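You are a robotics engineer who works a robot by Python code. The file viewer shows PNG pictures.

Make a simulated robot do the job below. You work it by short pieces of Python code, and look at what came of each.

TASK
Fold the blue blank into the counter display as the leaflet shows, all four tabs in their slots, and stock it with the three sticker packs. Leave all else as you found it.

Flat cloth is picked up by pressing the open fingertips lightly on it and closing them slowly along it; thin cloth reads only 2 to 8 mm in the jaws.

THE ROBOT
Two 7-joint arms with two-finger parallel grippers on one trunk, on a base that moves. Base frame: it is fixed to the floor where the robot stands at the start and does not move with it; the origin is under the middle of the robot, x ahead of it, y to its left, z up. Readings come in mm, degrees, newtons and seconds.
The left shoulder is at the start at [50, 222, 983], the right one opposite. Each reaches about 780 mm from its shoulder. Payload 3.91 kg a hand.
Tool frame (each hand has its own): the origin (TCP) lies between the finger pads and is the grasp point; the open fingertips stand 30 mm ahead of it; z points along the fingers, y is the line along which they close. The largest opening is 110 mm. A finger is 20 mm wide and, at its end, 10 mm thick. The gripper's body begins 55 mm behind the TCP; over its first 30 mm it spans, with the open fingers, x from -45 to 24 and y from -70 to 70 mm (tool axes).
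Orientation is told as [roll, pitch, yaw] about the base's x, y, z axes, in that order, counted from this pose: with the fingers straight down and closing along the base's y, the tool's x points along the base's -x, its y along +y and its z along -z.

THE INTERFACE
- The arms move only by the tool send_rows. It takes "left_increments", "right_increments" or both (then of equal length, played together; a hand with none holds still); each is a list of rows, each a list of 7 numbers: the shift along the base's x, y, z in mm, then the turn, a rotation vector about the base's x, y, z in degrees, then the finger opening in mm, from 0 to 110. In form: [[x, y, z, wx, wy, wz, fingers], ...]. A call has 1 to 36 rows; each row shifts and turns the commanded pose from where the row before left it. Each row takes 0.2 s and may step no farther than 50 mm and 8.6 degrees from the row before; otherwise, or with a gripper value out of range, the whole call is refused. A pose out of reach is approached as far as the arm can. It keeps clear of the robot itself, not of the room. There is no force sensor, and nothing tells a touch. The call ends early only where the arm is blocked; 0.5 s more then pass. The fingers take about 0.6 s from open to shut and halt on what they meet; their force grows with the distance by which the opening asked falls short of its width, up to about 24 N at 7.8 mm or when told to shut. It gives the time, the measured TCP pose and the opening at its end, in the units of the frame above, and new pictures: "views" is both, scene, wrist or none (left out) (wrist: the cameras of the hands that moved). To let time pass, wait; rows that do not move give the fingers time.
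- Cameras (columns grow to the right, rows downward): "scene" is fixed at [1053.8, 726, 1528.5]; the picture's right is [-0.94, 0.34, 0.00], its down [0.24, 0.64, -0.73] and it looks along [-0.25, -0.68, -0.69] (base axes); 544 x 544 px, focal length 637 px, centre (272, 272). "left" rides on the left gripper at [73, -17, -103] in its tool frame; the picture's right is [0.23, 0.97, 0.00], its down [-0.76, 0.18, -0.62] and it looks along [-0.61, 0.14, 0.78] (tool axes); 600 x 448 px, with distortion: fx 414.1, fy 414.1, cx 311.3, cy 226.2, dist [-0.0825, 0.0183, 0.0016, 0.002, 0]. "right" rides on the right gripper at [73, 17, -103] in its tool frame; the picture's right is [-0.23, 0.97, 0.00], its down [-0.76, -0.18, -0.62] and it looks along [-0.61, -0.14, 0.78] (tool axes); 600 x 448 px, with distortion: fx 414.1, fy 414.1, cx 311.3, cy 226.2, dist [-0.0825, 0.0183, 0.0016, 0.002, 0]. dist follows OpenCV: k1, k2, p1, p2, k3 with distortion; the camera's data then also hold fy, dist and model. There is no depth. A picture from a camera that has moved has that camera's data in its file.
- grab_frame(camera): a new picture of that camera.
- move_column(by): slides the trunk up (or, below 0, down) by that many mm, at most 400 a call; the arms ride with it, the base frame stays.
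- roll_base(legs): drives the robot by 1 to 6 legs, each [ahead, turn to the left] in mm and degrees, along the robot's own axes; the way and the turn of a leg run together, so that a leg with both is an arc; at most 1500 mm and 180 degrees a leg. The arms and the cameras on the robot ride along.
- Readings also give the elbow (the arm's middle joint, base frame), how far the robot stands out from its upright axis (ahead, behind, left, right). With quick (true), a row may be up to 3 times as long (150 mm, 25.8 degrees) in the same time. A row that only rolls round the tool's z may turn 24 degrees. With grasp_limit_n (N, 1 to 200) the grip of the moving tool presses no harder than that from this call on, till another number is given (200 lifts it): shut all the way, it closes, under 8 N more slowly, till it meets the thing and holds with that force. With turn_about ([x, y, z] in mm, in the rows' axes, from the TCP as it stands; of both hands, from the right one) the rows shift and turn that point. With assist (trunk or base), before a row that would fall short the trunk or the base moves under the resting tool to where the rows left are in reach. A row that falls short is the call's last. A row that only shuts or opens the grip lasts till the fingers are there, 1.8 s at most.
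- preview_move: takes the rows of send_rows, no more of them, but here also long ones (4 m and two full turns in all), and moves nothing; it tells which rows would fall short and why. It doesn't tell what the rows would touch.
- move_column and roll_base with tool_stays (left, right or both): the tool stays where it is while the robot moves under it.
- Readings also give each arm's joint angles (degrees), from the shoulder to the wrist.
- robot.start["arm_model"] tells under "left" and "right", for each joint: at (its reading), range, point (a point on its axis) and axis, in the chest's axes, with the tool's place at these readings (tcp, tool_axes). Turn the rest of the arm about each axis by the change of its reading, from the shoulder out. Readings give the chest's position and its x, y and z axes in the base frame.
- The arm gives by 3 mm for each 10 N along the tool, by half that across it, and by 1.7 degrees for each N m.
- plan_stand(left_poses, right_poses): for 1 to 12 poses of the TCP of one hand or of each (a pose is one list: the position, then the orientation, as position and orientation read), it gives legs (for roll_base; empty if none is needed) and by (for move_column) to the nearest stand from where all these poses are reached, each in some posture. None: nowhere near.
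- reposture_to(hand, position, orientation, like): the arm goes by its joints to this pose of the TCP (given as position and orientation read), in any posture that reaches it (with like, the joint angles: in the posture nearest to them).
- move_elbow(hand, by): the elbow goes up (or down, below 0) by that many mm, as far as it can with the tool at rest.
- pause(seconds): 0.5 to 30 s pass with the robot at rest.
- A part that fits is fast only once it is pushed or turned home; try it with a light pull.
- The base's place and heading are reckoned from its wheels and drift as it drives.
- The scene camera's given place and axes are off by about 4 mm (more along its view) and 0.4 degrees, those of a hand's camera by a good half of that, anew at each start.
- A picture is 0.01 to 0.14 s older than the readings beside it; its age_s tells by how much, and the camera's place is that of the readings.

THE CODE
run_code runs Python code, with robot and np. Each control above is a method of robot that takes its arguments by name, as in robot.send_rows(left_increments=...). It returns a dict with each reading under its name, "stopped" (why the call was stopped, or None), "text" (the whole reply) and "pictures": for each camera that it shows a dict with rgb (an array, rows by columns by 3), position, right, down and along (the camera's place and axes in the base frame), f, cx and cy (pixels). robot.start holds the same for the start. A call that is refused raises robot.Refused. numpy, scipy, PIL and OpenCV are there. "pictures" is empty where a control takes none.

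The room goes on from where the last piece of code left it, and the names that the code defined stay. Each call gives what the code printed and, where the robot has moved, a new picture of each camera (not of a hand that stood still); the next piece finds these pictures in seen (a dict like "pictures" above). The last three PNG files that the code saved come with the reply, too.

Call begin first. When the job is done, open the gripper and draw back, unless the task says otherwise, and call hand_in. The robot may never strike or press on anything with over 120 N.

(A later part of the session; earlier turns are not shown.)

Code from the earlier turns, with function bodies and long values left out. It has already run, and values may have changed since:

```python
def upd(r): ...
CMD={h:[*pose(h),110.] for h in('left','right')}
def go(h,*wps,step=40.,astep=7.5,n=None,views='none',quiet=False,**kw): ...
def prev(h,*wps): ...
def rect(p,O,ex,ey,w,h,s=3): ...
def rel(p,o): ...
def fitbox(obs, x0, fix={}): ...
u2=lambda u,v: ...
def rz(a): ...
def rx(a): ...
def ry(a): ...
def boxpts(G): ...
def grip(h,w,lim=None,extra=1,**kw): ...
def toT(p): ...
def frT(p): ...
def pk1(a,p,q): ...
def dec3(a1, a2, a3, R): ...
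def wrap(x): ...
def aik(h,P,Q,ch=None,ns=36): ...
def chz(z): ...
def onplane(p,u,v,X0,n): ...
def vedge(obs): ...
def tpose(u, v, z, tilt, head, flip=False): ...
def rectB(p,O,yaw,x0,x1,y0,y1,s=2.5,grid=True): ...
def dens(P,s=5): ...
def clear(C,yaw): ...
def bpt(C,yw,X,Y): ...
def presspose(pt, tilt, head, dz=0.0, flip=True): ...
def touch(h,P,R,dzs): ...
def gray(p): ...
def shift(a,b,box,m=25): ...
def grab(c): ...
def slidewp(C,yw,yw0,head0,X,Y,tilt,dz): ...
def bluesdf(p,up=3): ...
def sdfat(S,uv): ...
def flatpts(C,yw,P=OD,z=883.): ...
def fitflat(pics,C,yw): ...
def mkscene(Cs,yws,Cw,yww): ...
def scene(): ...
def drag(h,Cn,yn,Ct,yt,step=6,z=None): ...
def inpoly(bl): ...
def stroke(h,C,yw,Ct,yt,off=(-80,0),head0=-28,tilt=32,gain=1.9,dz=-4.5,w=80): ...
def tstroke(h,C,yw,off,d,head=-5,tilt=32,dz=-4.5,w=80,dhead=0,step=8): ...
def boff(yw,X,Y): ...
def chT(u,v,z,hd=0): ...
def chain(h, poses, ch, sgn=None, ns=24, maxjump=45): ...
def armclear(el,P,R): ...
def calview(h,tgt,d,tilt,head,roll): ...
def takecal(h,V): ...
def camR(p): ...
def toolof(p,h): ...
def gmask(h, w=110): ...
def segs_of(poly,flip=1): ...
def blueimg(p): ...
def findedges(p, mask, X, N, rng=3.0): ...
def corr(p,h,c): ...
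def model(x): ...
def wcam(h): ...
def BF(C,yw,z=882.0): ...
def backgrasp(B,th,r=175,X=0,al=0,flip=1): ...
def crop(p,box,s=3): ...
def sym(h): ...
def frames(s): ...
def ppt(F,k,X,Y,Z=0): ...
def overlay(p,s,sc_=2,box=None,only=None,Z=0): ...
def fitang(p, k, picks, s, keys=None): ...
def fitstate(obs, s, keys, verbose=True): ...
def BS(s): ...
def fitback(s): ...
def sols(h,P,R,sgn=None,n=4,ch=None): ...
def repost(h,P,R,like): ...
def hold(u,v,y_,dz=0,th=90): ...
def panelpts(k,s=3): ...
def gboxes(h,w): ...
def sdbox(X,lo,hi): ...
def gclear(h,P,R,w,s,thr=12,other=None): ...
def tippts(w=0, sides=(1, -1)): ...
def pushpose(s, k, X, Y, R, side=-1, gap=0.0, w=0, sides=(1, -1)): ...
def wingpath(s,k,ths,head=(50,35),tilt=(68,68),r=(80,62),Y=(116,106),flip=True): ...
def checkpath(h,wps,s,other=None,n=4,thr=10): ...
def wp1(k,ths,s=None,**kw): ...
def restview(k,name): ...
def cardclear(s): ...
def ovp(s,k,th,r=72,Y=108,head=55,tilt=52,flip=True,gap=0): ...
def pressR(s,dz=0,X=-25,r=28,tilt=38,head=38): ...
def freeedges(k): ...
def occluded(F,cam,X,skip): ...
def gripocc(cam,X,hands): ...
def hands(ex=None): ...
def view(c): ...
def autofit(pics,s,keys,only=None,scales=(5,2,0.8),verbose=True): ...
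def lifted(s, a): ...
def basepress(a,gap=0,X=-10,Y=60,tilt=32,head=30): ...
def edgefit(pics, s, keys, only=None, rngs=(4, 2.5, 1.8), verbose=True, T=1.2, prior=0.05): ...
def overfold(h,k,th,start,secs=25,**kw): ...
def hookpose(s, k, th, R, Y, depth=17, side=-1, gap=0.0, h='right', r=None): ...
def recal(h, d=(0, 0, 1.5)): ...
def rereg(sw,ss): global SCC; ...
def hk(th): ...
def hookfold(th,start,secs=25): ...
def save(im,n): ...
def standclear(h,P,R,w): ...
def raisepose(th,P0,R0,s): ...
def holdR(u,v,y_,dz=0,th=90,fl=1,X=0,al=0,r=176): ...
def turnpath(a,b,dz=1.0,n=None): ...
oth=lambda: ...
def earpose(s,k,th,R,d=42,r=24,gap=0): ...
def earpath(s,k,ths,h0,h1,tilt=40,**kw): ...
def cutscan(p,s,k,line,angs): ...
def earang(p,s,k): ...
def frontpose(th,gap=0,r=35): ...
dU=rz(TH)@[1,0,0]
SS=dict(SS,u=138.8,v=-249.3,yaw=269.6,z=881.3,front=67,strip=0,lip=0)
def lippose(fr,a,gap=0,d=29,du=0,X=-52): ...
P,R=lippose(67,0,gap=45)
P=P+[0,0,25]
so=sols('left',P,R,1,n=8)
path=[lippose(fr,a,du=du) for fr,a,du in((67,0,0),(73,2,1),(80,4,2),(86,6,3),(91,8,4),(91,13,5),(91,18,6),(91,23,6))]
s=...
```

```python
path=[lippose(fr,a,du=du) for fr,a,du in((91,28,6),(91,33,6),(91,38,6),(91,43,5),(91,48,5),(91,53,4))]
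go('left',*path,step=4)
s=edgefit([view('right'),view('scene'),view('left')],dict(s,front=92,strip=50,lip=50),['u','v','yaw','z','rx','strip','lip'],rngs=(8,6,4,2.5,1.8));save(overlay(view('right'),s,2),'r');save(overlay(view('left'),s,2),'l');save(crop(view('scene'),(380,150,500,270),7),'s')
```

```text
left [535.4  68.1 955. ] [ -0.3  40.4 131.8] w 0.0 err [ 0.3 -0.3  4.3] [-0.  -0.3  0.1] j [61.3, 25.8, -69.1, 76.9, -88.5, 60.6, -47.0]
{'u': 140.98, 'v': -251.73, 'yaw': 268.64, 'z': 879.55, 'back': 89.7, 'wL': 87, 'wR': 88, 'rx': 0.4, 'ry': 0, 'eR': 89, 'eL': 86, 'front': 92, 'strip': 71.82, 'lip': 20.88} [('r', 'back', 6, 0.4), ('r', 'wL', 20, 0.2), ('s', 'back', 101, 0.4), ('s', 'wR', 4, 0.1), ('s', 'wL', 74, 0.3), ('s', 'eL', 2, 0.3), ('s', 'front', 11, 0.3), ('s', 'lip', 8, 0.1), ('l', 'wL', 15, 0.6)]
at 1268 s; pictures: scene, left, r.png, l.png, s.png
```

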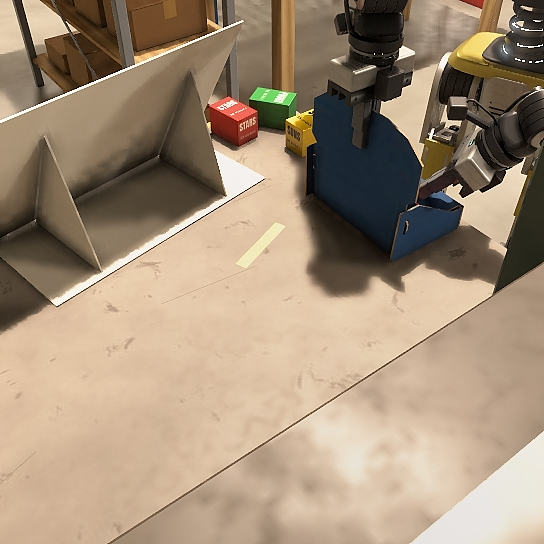

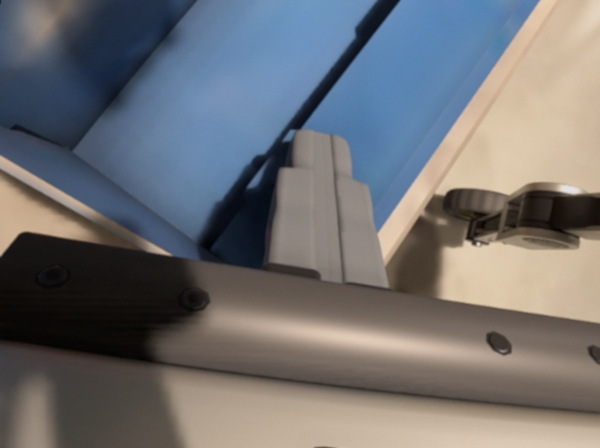

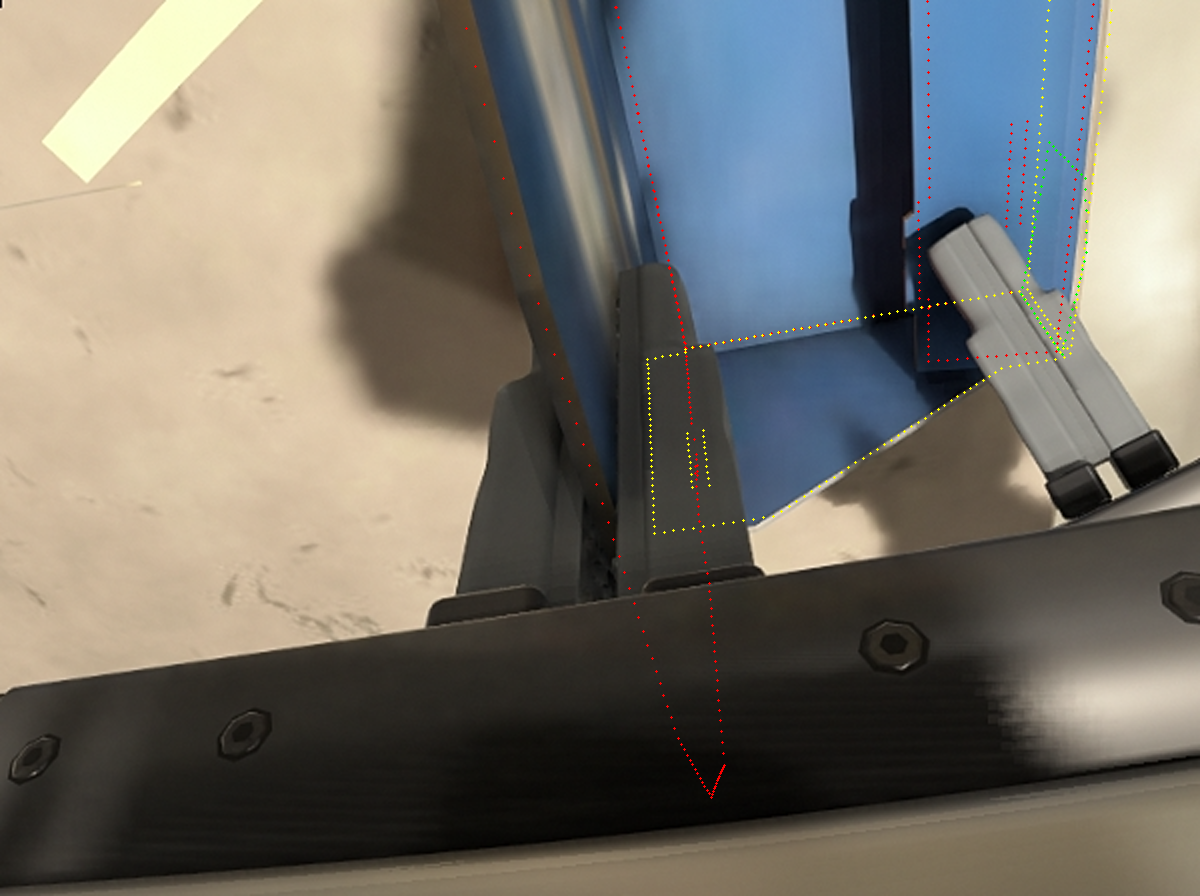

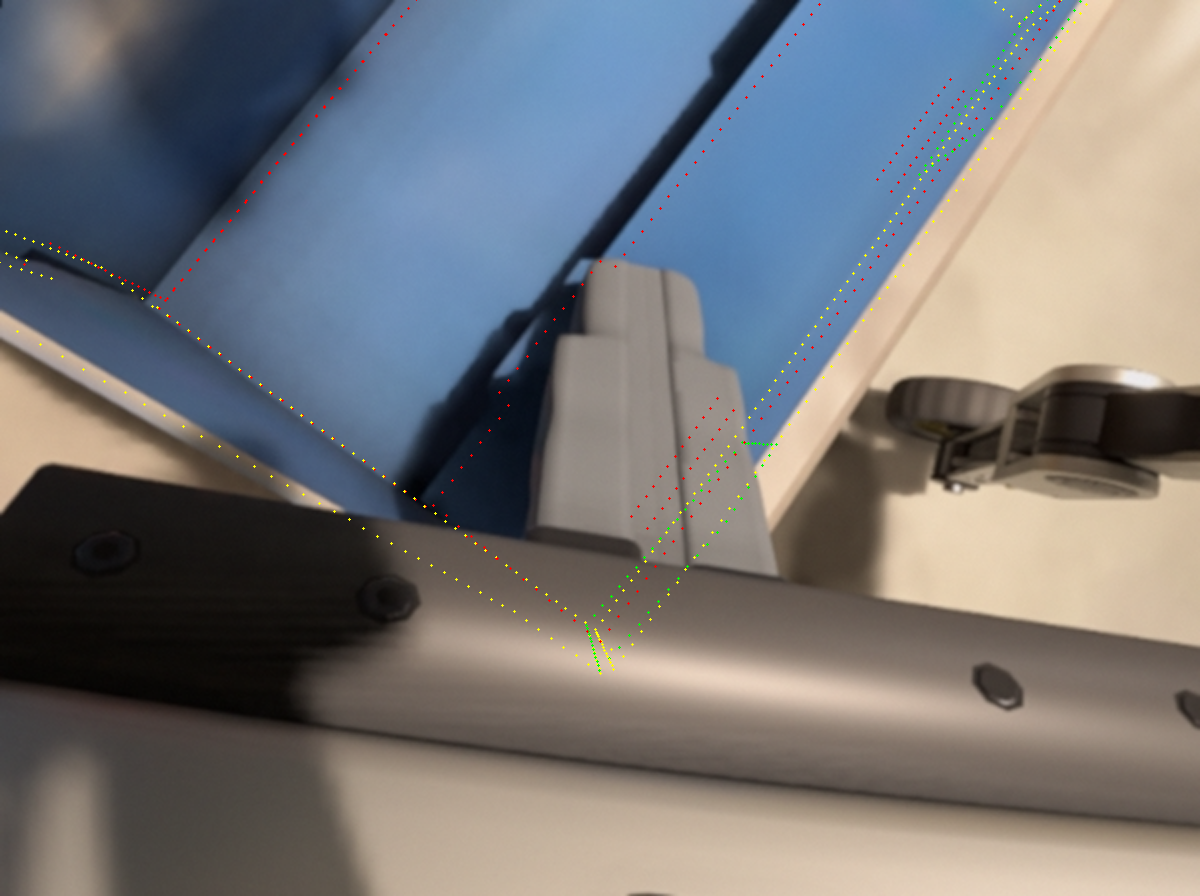

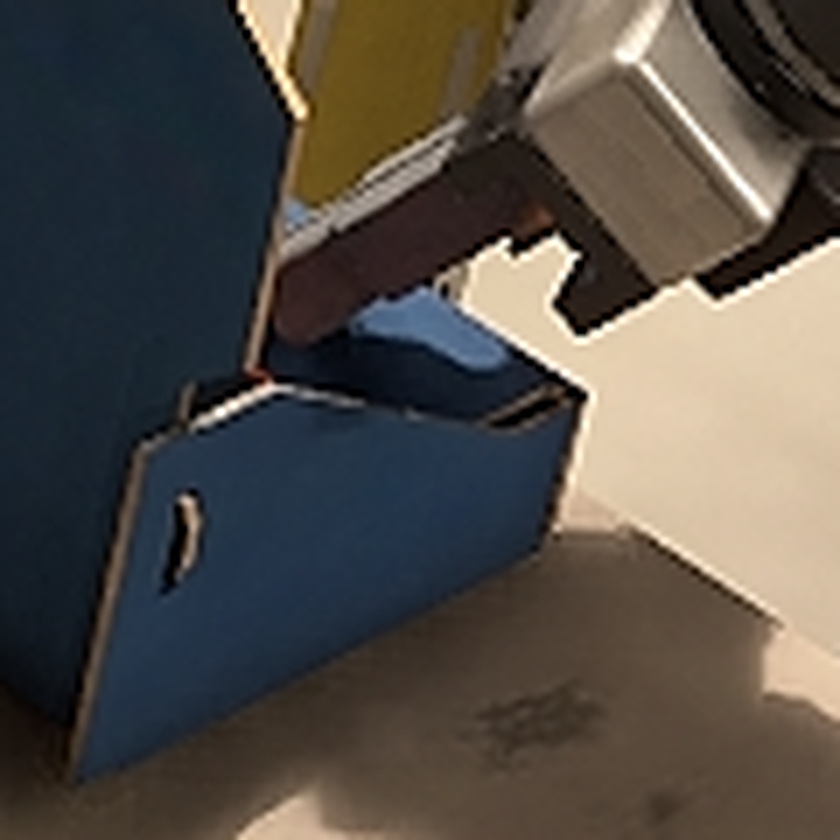

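```python
path=[lippose(fr,a,du=du) for fr,a,du in((91,57,3),(91,61,2),(91,65,1),(91,69,0))]
go('left',*path,step=3)
save(crop(view('right'),(380,0,600,280),4),'r');save(crop(view('scene'),(380,150,500,270),7),'s')
```

```text
left [530.9  67.3 940.9] [ -0.6  40.8 131.6] w 0.0 err [3.  0.  6.7] [-0.3 -0.9  0.4] j [59.5, 26.6, -69.4, 77.5, -88.8, 59.1, -48.1]
at 1270 s; pictures: scene, left, r.png, s.png
```

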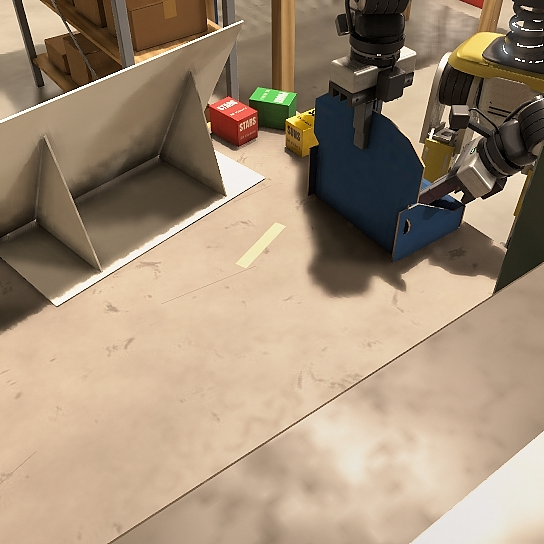

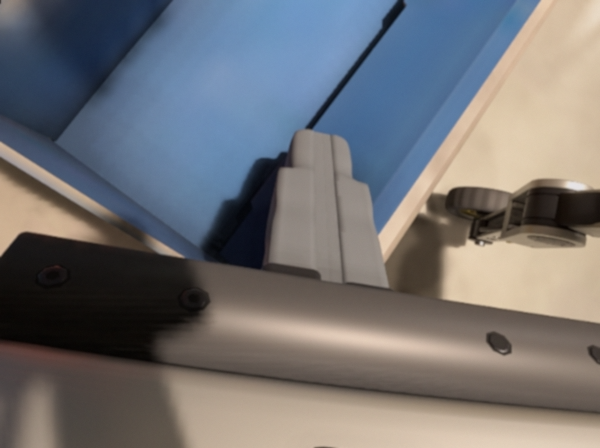

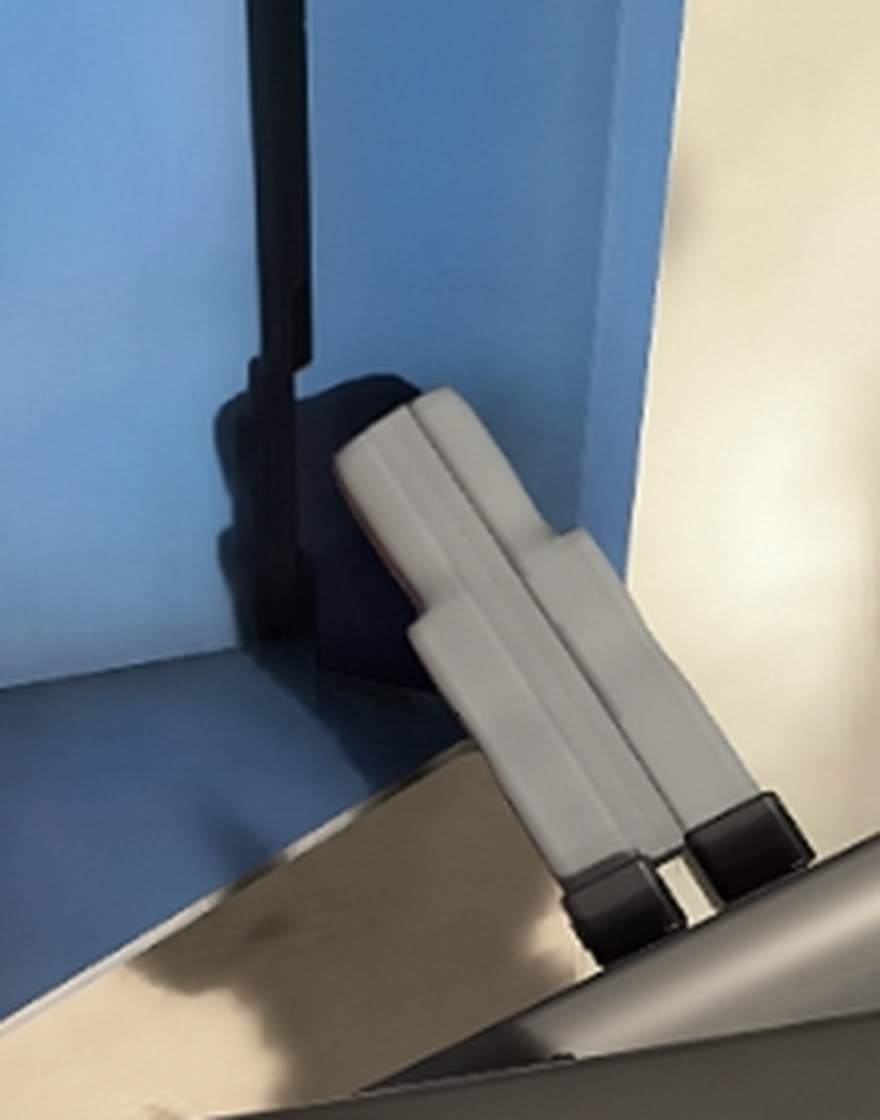

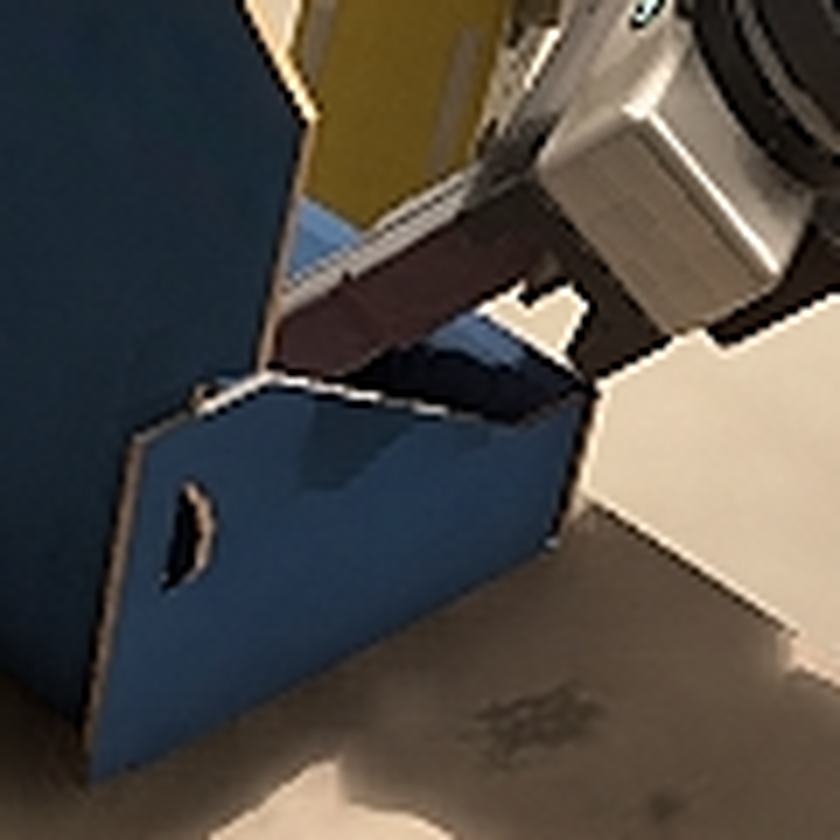

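```python
upd(robot.pause(seconds=15))
pr=view('right');ps_=view('scene')
s=edgefit([pr,ps_],dict(SS,u=141,front=92,strip=85,lip=35,wL=90),['u','v','yaw','z','rx','ry','wL'],only=['base','back','wL'],rngs=(6,4,2.5,1.8))
def yz(p,s,uv):
    O,Rb=BS(s);c=(p['position']-O)@Rb;X=(onplane(p,*uv,O,Rb[:,2])-O)@Rb;return c[1:],(X-c)[1:]/np.linalg.norm((X-c)[1:])
for nm,uv in(('free',(457.3,40)),('lip/strip',(534.2,40)),('outer',(548.8,40))):
    c,d=yz(pr,s,uv);print(nm,[(z,round(c[0]+d[0]*(z-c[1])/d[1],1)) for z in(0,10,20,30,45)])
save(np.hstack([overlay(pr,dict(s,strip=a,lip=b),3,(400,0,600,280),only=['front','strip','lip','base']) for a,b in((85,35),(70,60))]),'r')
```

```text
{'u': 139.05, 'v': -248.73, 'yaw': 268.24, 'z': 879.19, 'back': 89.7, 'wL': 89.85, 'wR': 88, 'rx': 0.39, 'ry': 0.05, 'eR': 89, 'eL': 86, 'front': 92, 'strip': 85, 'lip': 35} [('r', 'back', 6, 0.7), ('r', 'wL', 21, 0.2), ('s', 'back', 101, 0.2), ('s', 'wL', 81, 0.2)]
free [(0, np.float64(38.6)), (10, np.float64(41.4)), (20, np.float64(44.2)), (30, np.float64(46.9)), (45, np.float64(51.1))]
lip/strip [(0, np.float64(-11.5)), (10, np.float64(-6.9)), (20, np.float64(-2.4)), (30, np.float64(2.2)), (45, np.float64(9.0))]
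outer [(0, np.float64(-21.2)), (10, np.float64(-16.3)), (20, np.float64(-11.4)), (30, np.float64(-6.4)), (45, np.float64(0.9))]
at 1285 s; pictures: scene, r.png
```

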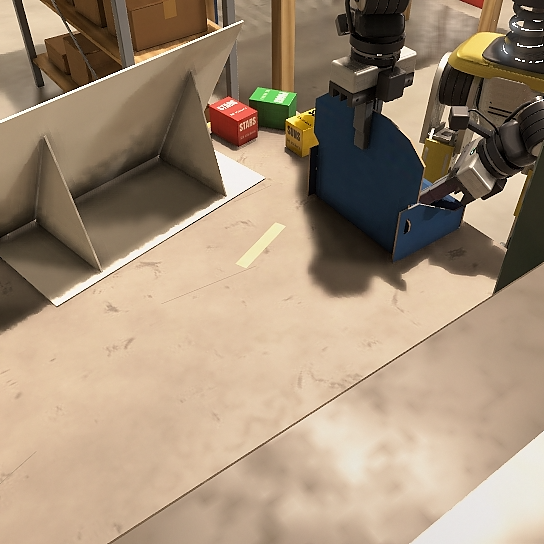

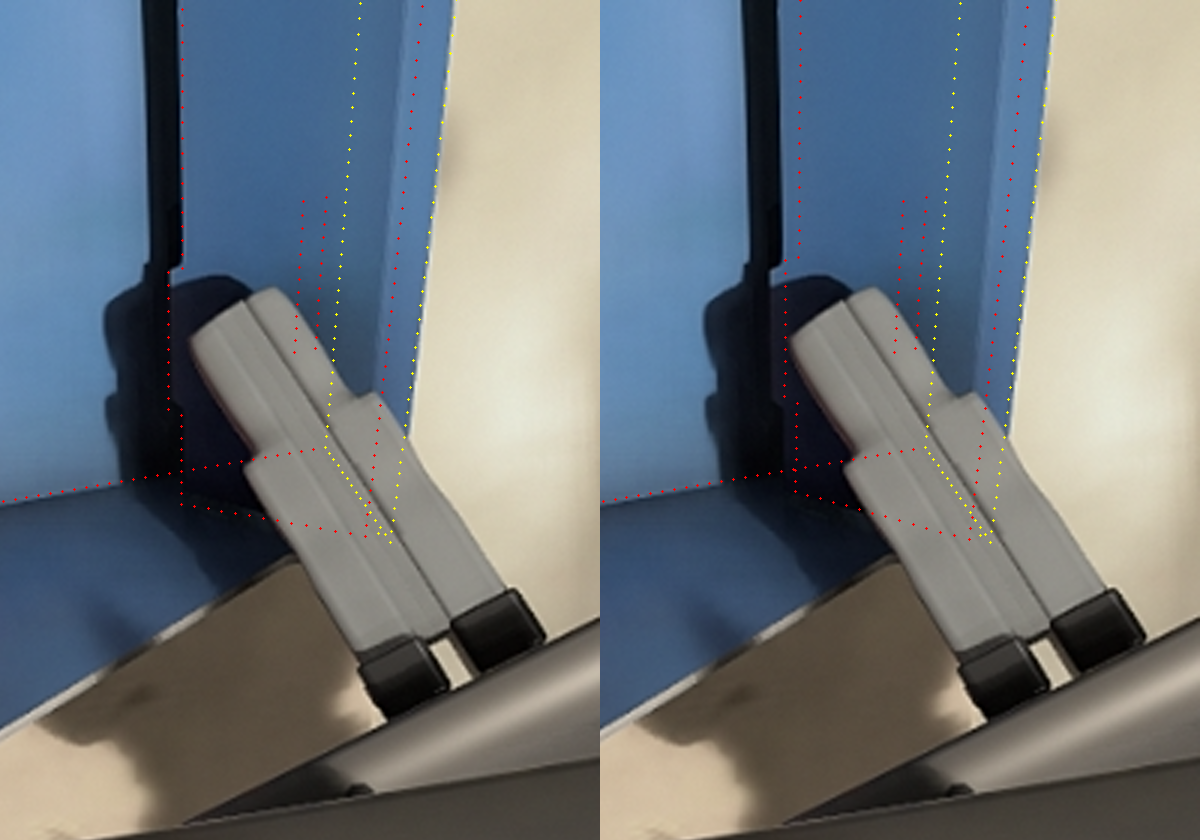

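```python
path=[lippose(fr,a,du=du) for fr,a,du in((91,63,1),(91,57,2),(91,51,2),(88,47,1),(82,44,0),(76,42,0),(70,40,0))]
go('left',*path,step=4);go('left',(CMD['left'][0]+[0,0,30],None),step=8)
pr=view('right');ps_=view('scene');pl=view('left')
s=edgefit([pr,ps_,pl],dict(SS,front=72,strip=62,lip=28,wL=88),['u','v','yaw','z','rx','wL','front','strip','lip'],rngs=(8,6,4,2.5,1.8))
save(overlay(pr,s,4,(380,0,600,280)),'r');save(overlay(pl,s,2),'l');save(overlay(ps_,s,7,(380,150,500,270)),'s')
```

```text
left [498.8  55.2 971.7] [ -0.1  43.  137.5] w 0.0 err [-0.1  0.5 -0.1] [ 0.1 -0.   0.3] j [58.4, 34.7, -68.7, 93.4, -93.2, 55.7, -33.5]
left [ 498.7   53.6 1000. ] [ -0.1  42.9 137.5] w 0.0 err [-0.2 -1.1 -1.8] [0.1 0.  0.3] j [61.2, 35.2, -67.6, 95.4, -92.2, 58.4, -30.8]
{'u': 135.0, 'v': -249.74, 'yaw': 269.37, 'z': 878.73, 'back': 89.7, 'wL': 86.39, 'wR': 88, 'rx': -0.58, 'ry': 0, 'eR': 89, 'eL': 86, 'front': 71.97, 'strip': 76.81, 'lip': 12.37} [('r', 'back', 6, 0.4), ('r', 'wL', 23, 0.1), ('r', 'strip', 1, 2.1), ('r', 'lip', 48, 0.4), ('s', 'back', 98, 0.4), ('s', 'wR', 5, 0.8), ('s', 'wL', 92, 0.3), ('s', 'eL', 1, 1.0), ('s', 'front', 7, 0.6), ('s', 'lip', 28, 0.3), ('l', 'lip', 4, 0.4)]
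at 1290 s; pictures: scene, left, r.png, l.png, s.png
```

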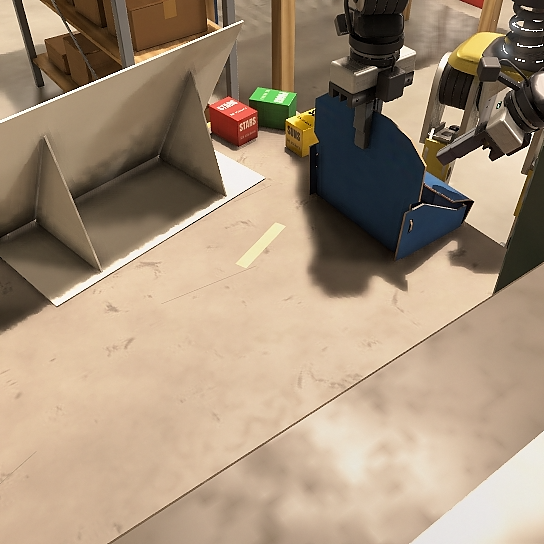

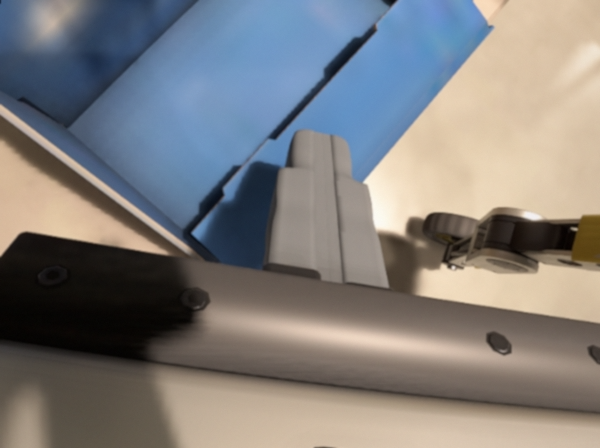

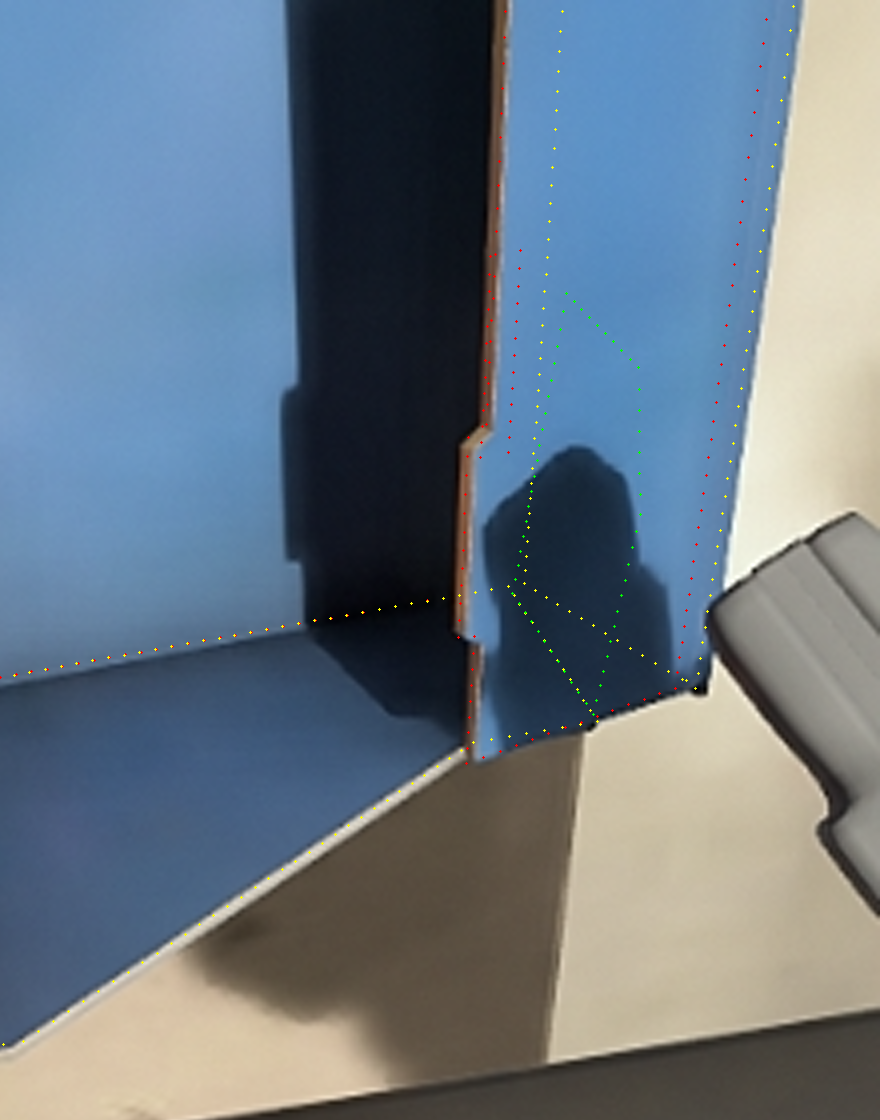

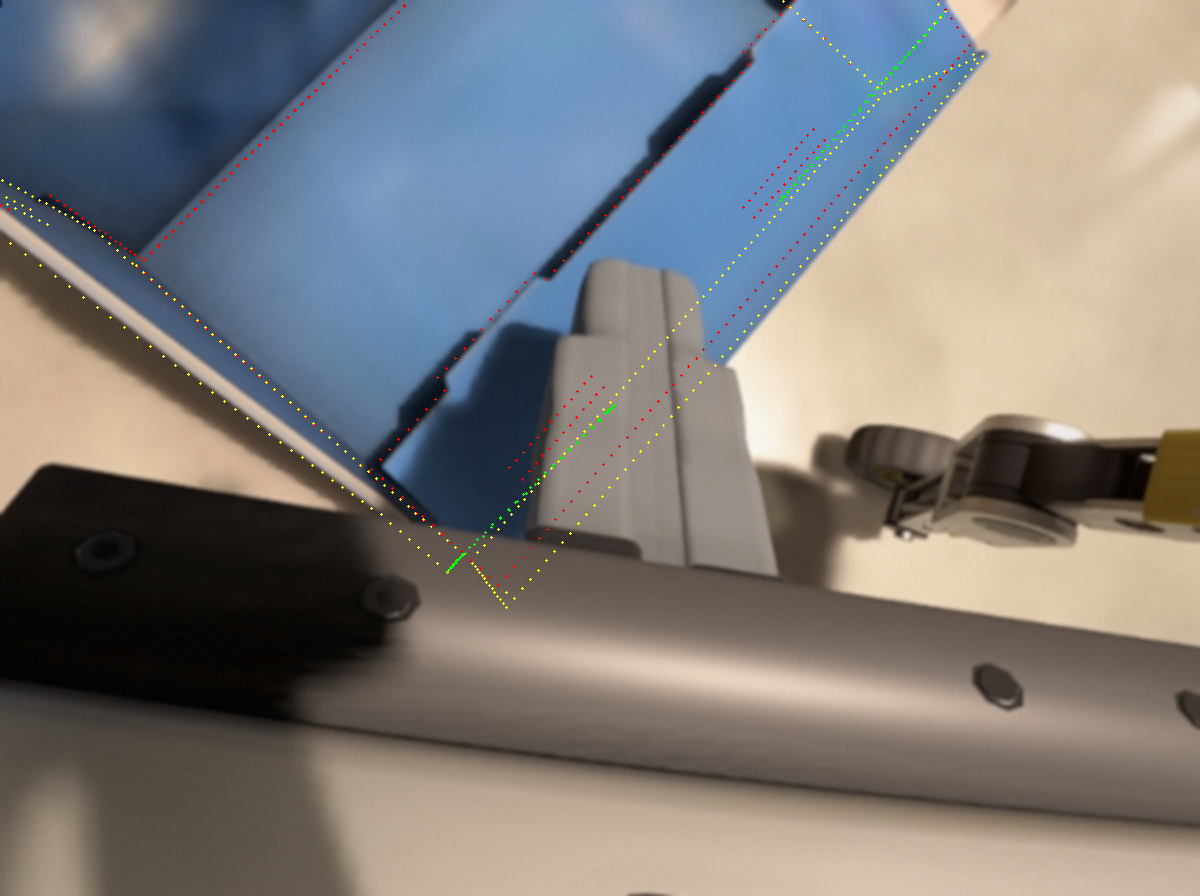

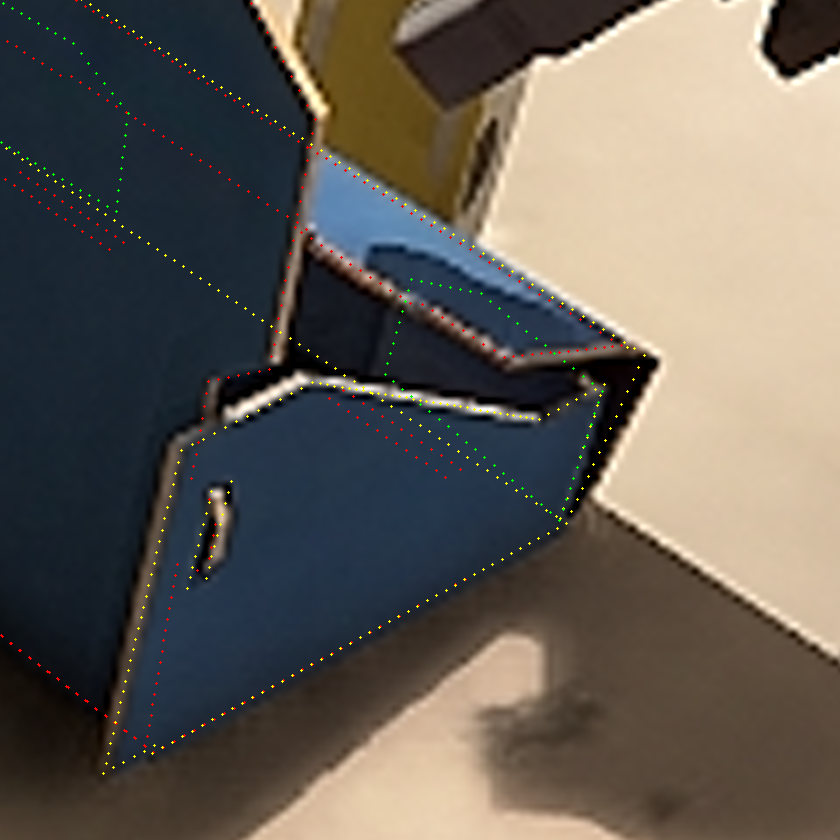

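```python
SS=dict(SS,u=137,v=-249.5,yaw=269.3,z=881.5,rx=0,ry=0,front=70,strip=74,lip=17,wL=87)
def pinch(Yin,Yout,zt,X=0,tilt=27,s=None):
    s=s or SS;O,Rb=BS(s);R=tpose(0,0,0,tilt,s['yaw']-360,True)[1];t=np.radians(tilt)
    return O+Rb@[X-30*np.sin(t),(Yin+Yout)/2,zt+30*np.cos(t)+8*np.sin(t)],R,float(Yin-Yout)
for a,st in(((20,-26,66),(70,74,17)),((36,-10,42),(92,80,12)),((33,-5,28),(92,90,30)),((17,-2,13),(92,88,70)),((8,-2,11),(90,90,90))):
    P,R,w=pinch(*a);print(a,toT(P).round(),sols('left',P,R,1,n=1),{k:v for k,v in gclear('left',P,R,w,dict(SS,front=st[0],strip=st[1],lip=st[2]),16,oth()).items() if k[:3] not in('tip','fin')})
A=pinch(20,-26,72);print(checkpath('left',[A],SS,oth()));prev('left',A)
```

```text
(20, -26, 66) [  13. -234.  978.] [([76, 20, -85, 79, -81, 72, -57], 43, [-224.0, 14.0, 1164.0])] {'body:o_body': 17.6, 'cam:o_body': 22.9, 'wrist:o_body': 19.8}
(36, -10, 42) [  29. -235.  954.] [([73, 16, -84, 72, -83, 72, -61], 39, [-217.0, -2.0, 1148.0])] {'cam:o_body': 7.1, 'wrist:o_body': 7.1}
(33, -5, 28) [  30. -235.  940.] [([71, 16, -83, 71, -84, 71, -62], 39, [-218.0, -6.0, 1139.0])] {'cam:o_body': 6.5, 'wrist:o_body': 7.3}
(17, -2, 13) [  24. -234.  925.] [([69, 16, -84, 72, -85, 70, -62], 39, [-223.0, -4.0, 1130.0])] {'cam:o_body': 17.2, 'wrist:o_body': 19.3}
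(8, -2, 11) [  19. -234.  923.] [([69, 17, -84, 73, -85, 70, -62], 40, [-225.0, -1.0, 1129.0])] {'cam:o_body': 21.9, 'wrist:o_body': 21.8}
{'cam:o_body': 15.7, 'body:o_body': 11.7}
every row is in reach
at 1290 s; pictures: scene
```

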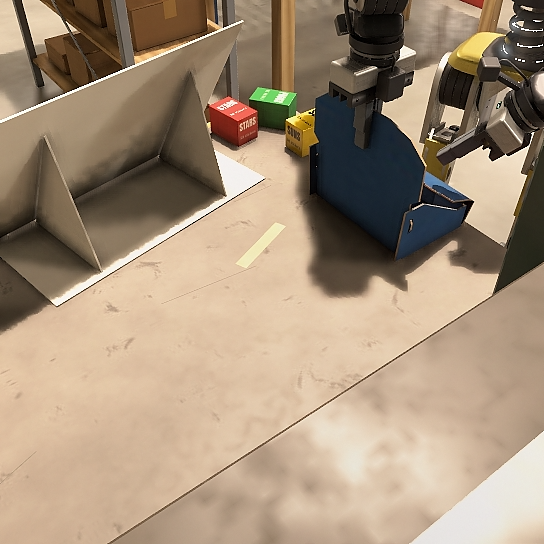

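```python
PK=dict(X=-12,tilt=35)
for a,st in(((20,-26,72),(70,74,17)),((36,-10,42),(92,80,12)),((33,-5,28),(92,90,30)),((17,-2,13),(92,88,70)),((8,-2,9),(90,90,90))):
    P,R,w=pinch(*a,**PK);print(a,{k:v for k,v in gclear('left',P,R,w,dict(SS,front=st[0],strip=st[1],lip=st[2]),20,oth()).items() if k[:3] not in('tip','fin')})
A=pinch(20,-26,72,**PK);print(checkpath('left',[A],SS,oth()))
go('left',A,step=12)
pl=view('left');s=edgefit([pl],SS,['u','v','yaw'],rngs=(6,4,2.5,1.8));save(overlay(pl,SS,2),'l');save(overlay(view('right'),SS,4,(380,0,600,280)),'r')
```

```text
(20, -26, 72) {'cam:o_body': 22.8, 'wrist:o_body': 27.1}
(36, -10, 42) {'body:wL': 12.4, 'cam:o_body': 6.8}
(33, -5, 28) {'body:wL': 4.3, 'cam:o_body': 6.0}
(17, -2, 13) {'body:wL': -1.5, 'body:eL': 18.6, 'body:front': 16.0, 'body:strip': 15.9, 'body:lip': 15.9, 'cam:o_body': 16.2}
(8, -2, 9) {'body:wL': -2.1, 'body:eL': 14.6, 'body:front': 12.0, 'body:strip': 11.9, 'body:lip': 11.9, 'cam:o_body': 22.2}
{'cam:o_body': 17.4}
left [503.3  21.6 982.2] [ -0.5  35.  105.7] w 46.2 err [-1.9 -1.8 -0.5] [ 0.1 -0.4  0.1] j [66.6, 22.2, -71.3, 78.5, -82.6, 76.8, -62.6]
{'u': 136.44, 'v': -249.5, 'yaw': 270.33, 'z': 881.5, 'back': 89.7, 'wL': 87, 'wR': 88, 'rx': 0, 'ry': 0, 'eR': 89, 'eL': 86, 'front': 70, 'strip': 74, 'lip': 17} [('l', 'lip', 10, 0.2)]
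at 1292 s; pictures: scene, left, l.png, r.png
```

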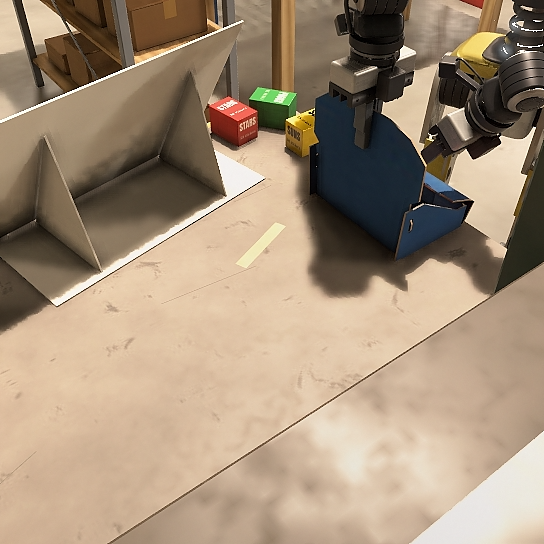

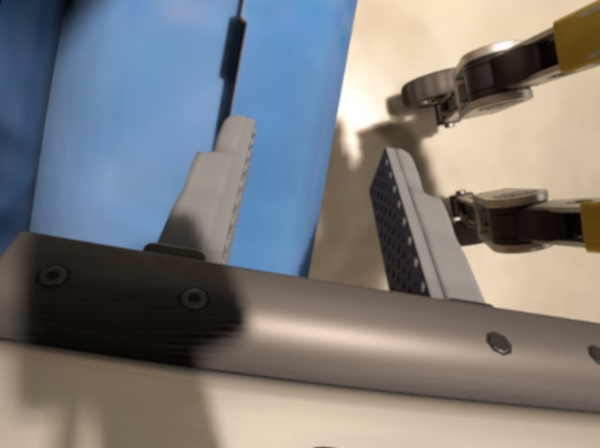

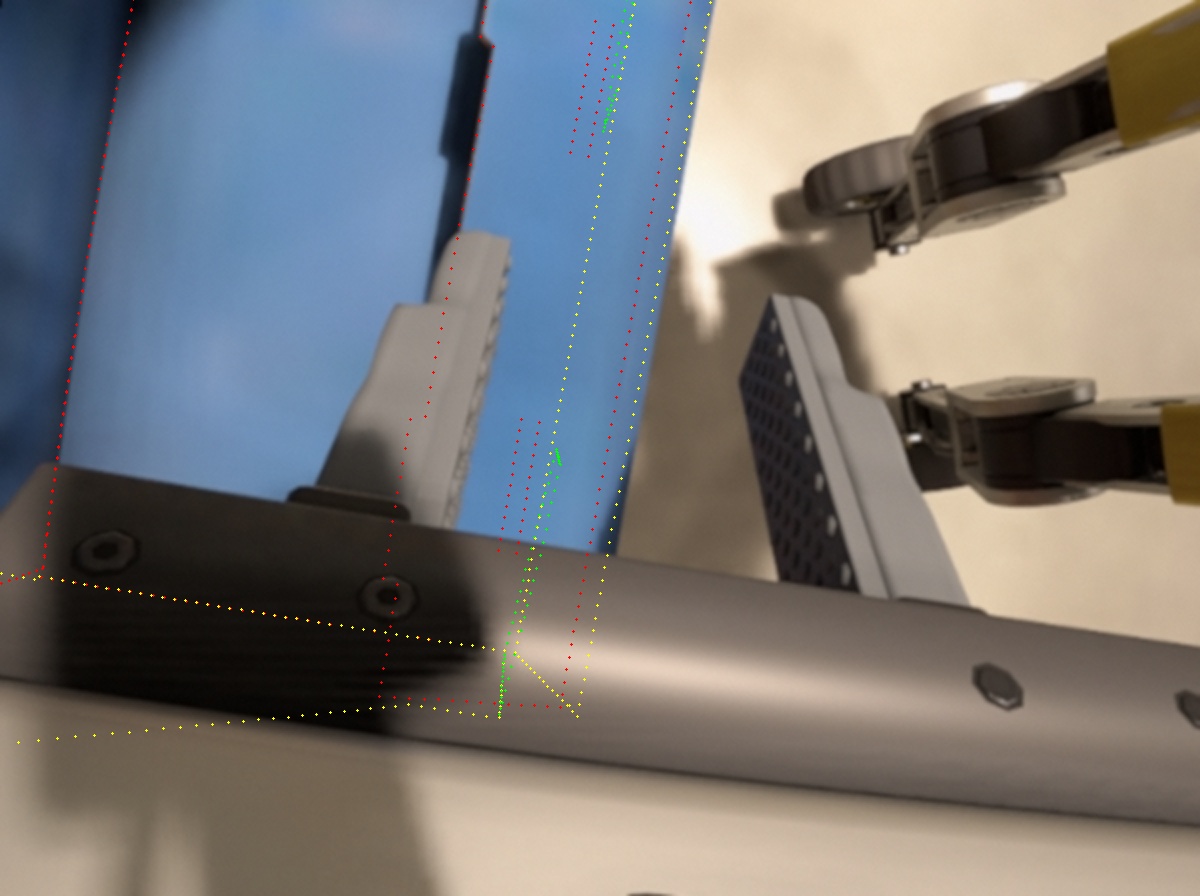

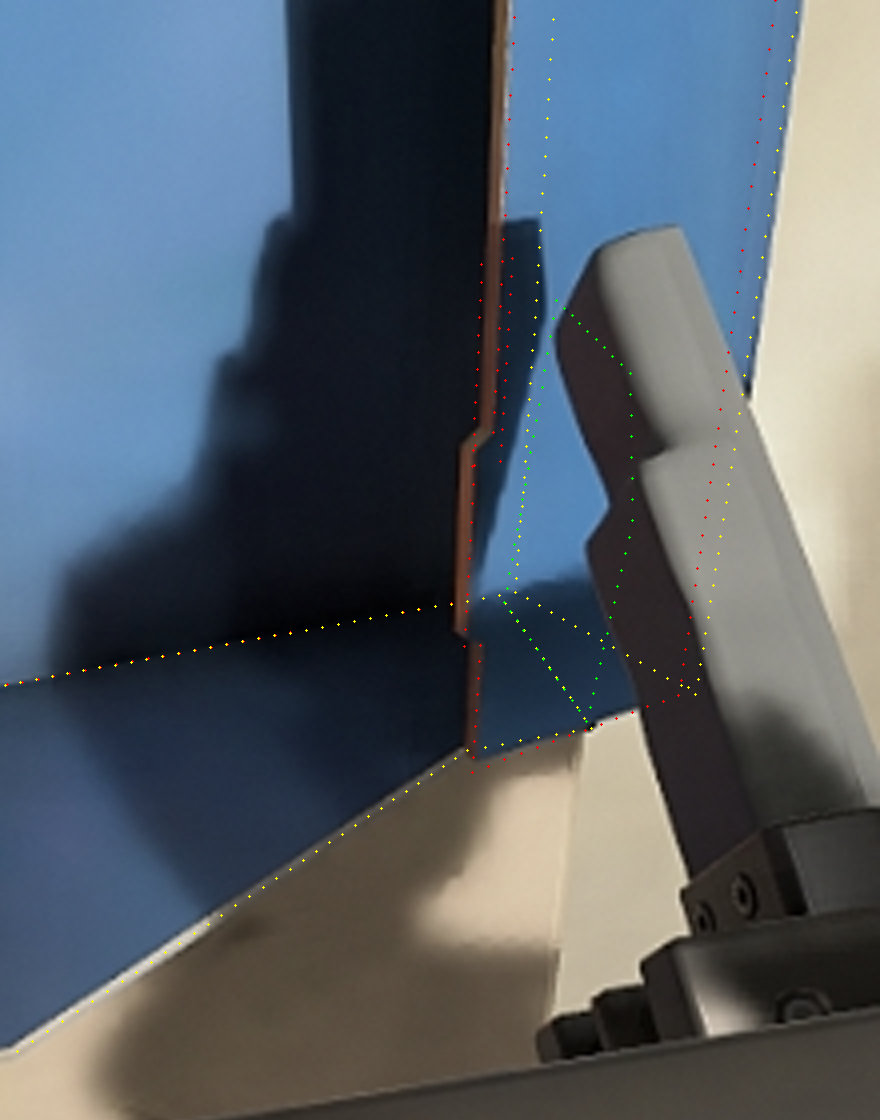

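```python
PK=dict(X=2,tilt=27)
wps=[pinch(*a,**PK) for a in((20,-26,68),(23,-23,57),(30,-16,49),(37,-9,40))]
prev('left',*wps,pinch(32,-4,24,**PK),pinch(9,-2,11,**PK))
go('left',*wps,step=4)
save(crop(view('right'),(380,0,600,280),3),'r');save(view('left')['rgb'],'l1')
go('left',*[pinch(*a,**PK) for a in((36,-6,34),(34,-4.5,28),(31,-3.5,22))],step=3)
save(crop(view('right'),(380,0,600,280),3),'r2')
```

```text
every row is in reach
left [526.5  11.2 950.6] [ -0.7  27.2 105.7] w 46.1 err [ 0.2  0.  -1.3] [-0.  -0.7  0.1] j [68.0, 15.1, -76.3, 71.7, -89.2, 75.8, -60.9]
left [527.6   9.9 932.8] [ -0.9  27.3 105.6] w 35.1 err [ 1.5 -1.2 -1.1] [-0.1 -0.9  0.1] j [66.6, 14.8, -77.0, 70.7, -90.1, 74.1, -61.9]
at 1297 s; pictures: scene, left, r.png, l1.png, r2.png
```

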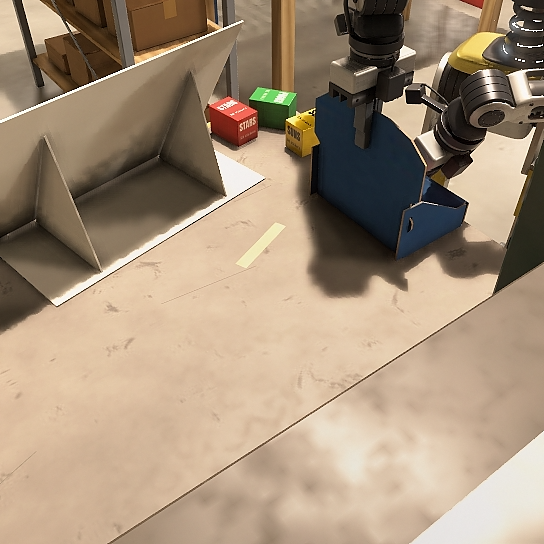

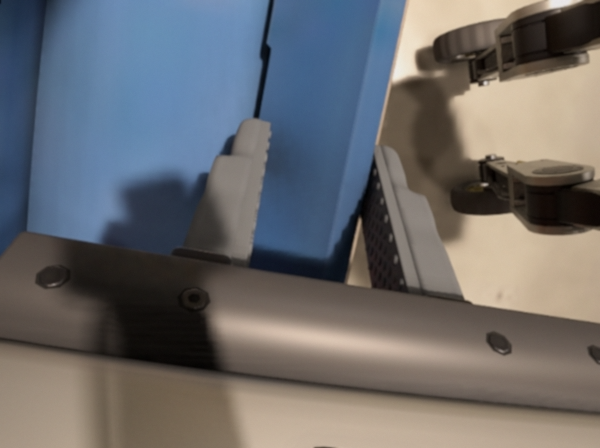

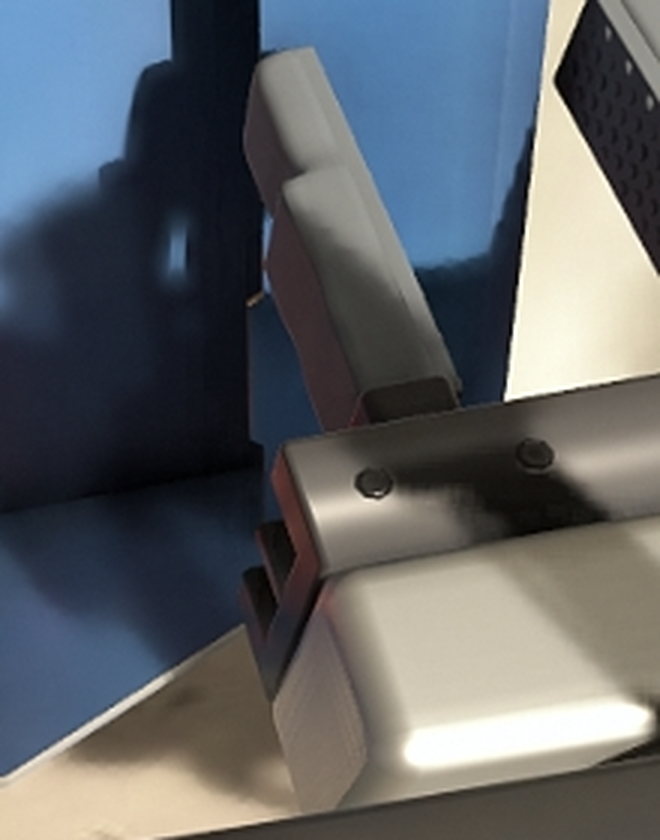

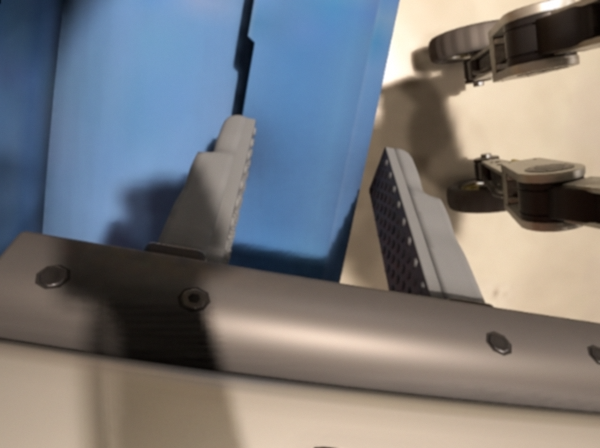

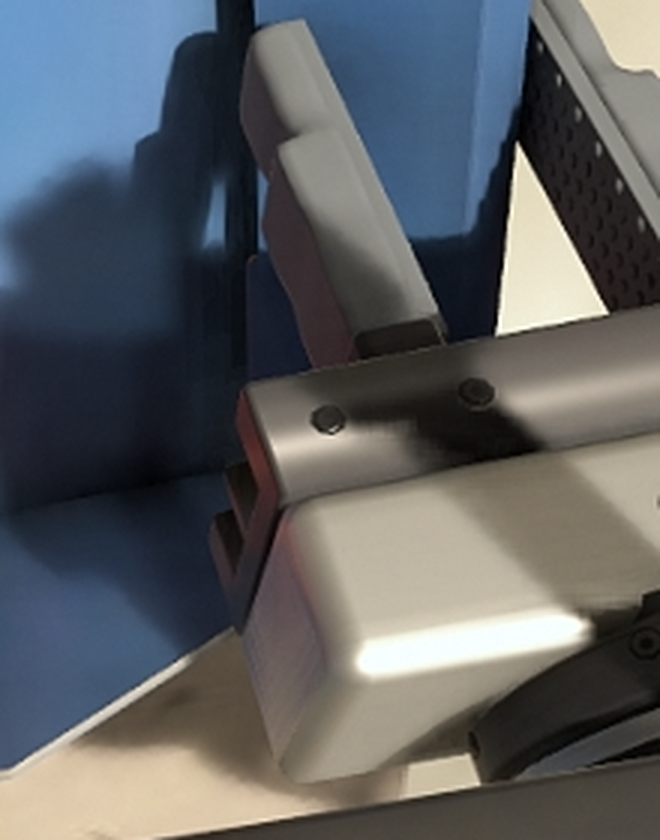

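```python
for a in((27.5,-3,18),(23.5,-2.8,15),(19.5,-2.6,13)):
    go('left',pinch(*a,**PK),(None,None),step=3)
    save(view('left')['rgb'],'l%d'%a[0])
save(crop(view('right'),(380,0,600,280),3),'r2')
```

```text
left [525.8   8.2 931.4] [ -0.8  27.  105.8] w 31.0 err [ 1.2 -2.5  1.5] [ 0.2 -0.7  0.3] j [66.4, 14.9, -77.2, 70.8, -90.3, 74.0, -61.8]
left [524.4   9.5 928.1] [ -0.8  27.  106.1] w 26.7 err [ 1.6 -0.7  1.2] [ 0.2 -0.7  0.6] j [66.0, 15.1, -77.3, 71.3, -90.6, 73.6, -61.5]
left [522.    8.1 924.7] [ -0.7  27.1 105.8] w 23.1 err [ 1.  -1.5 -0.2] [ 0.1 -0.6  0.2] j [65.5, 15.4, -77.4, 71.5, -90.7, 73.2, -61.8]
at 1301 s; pictures: scene, left, l23.png, l19.png, r2.png
```

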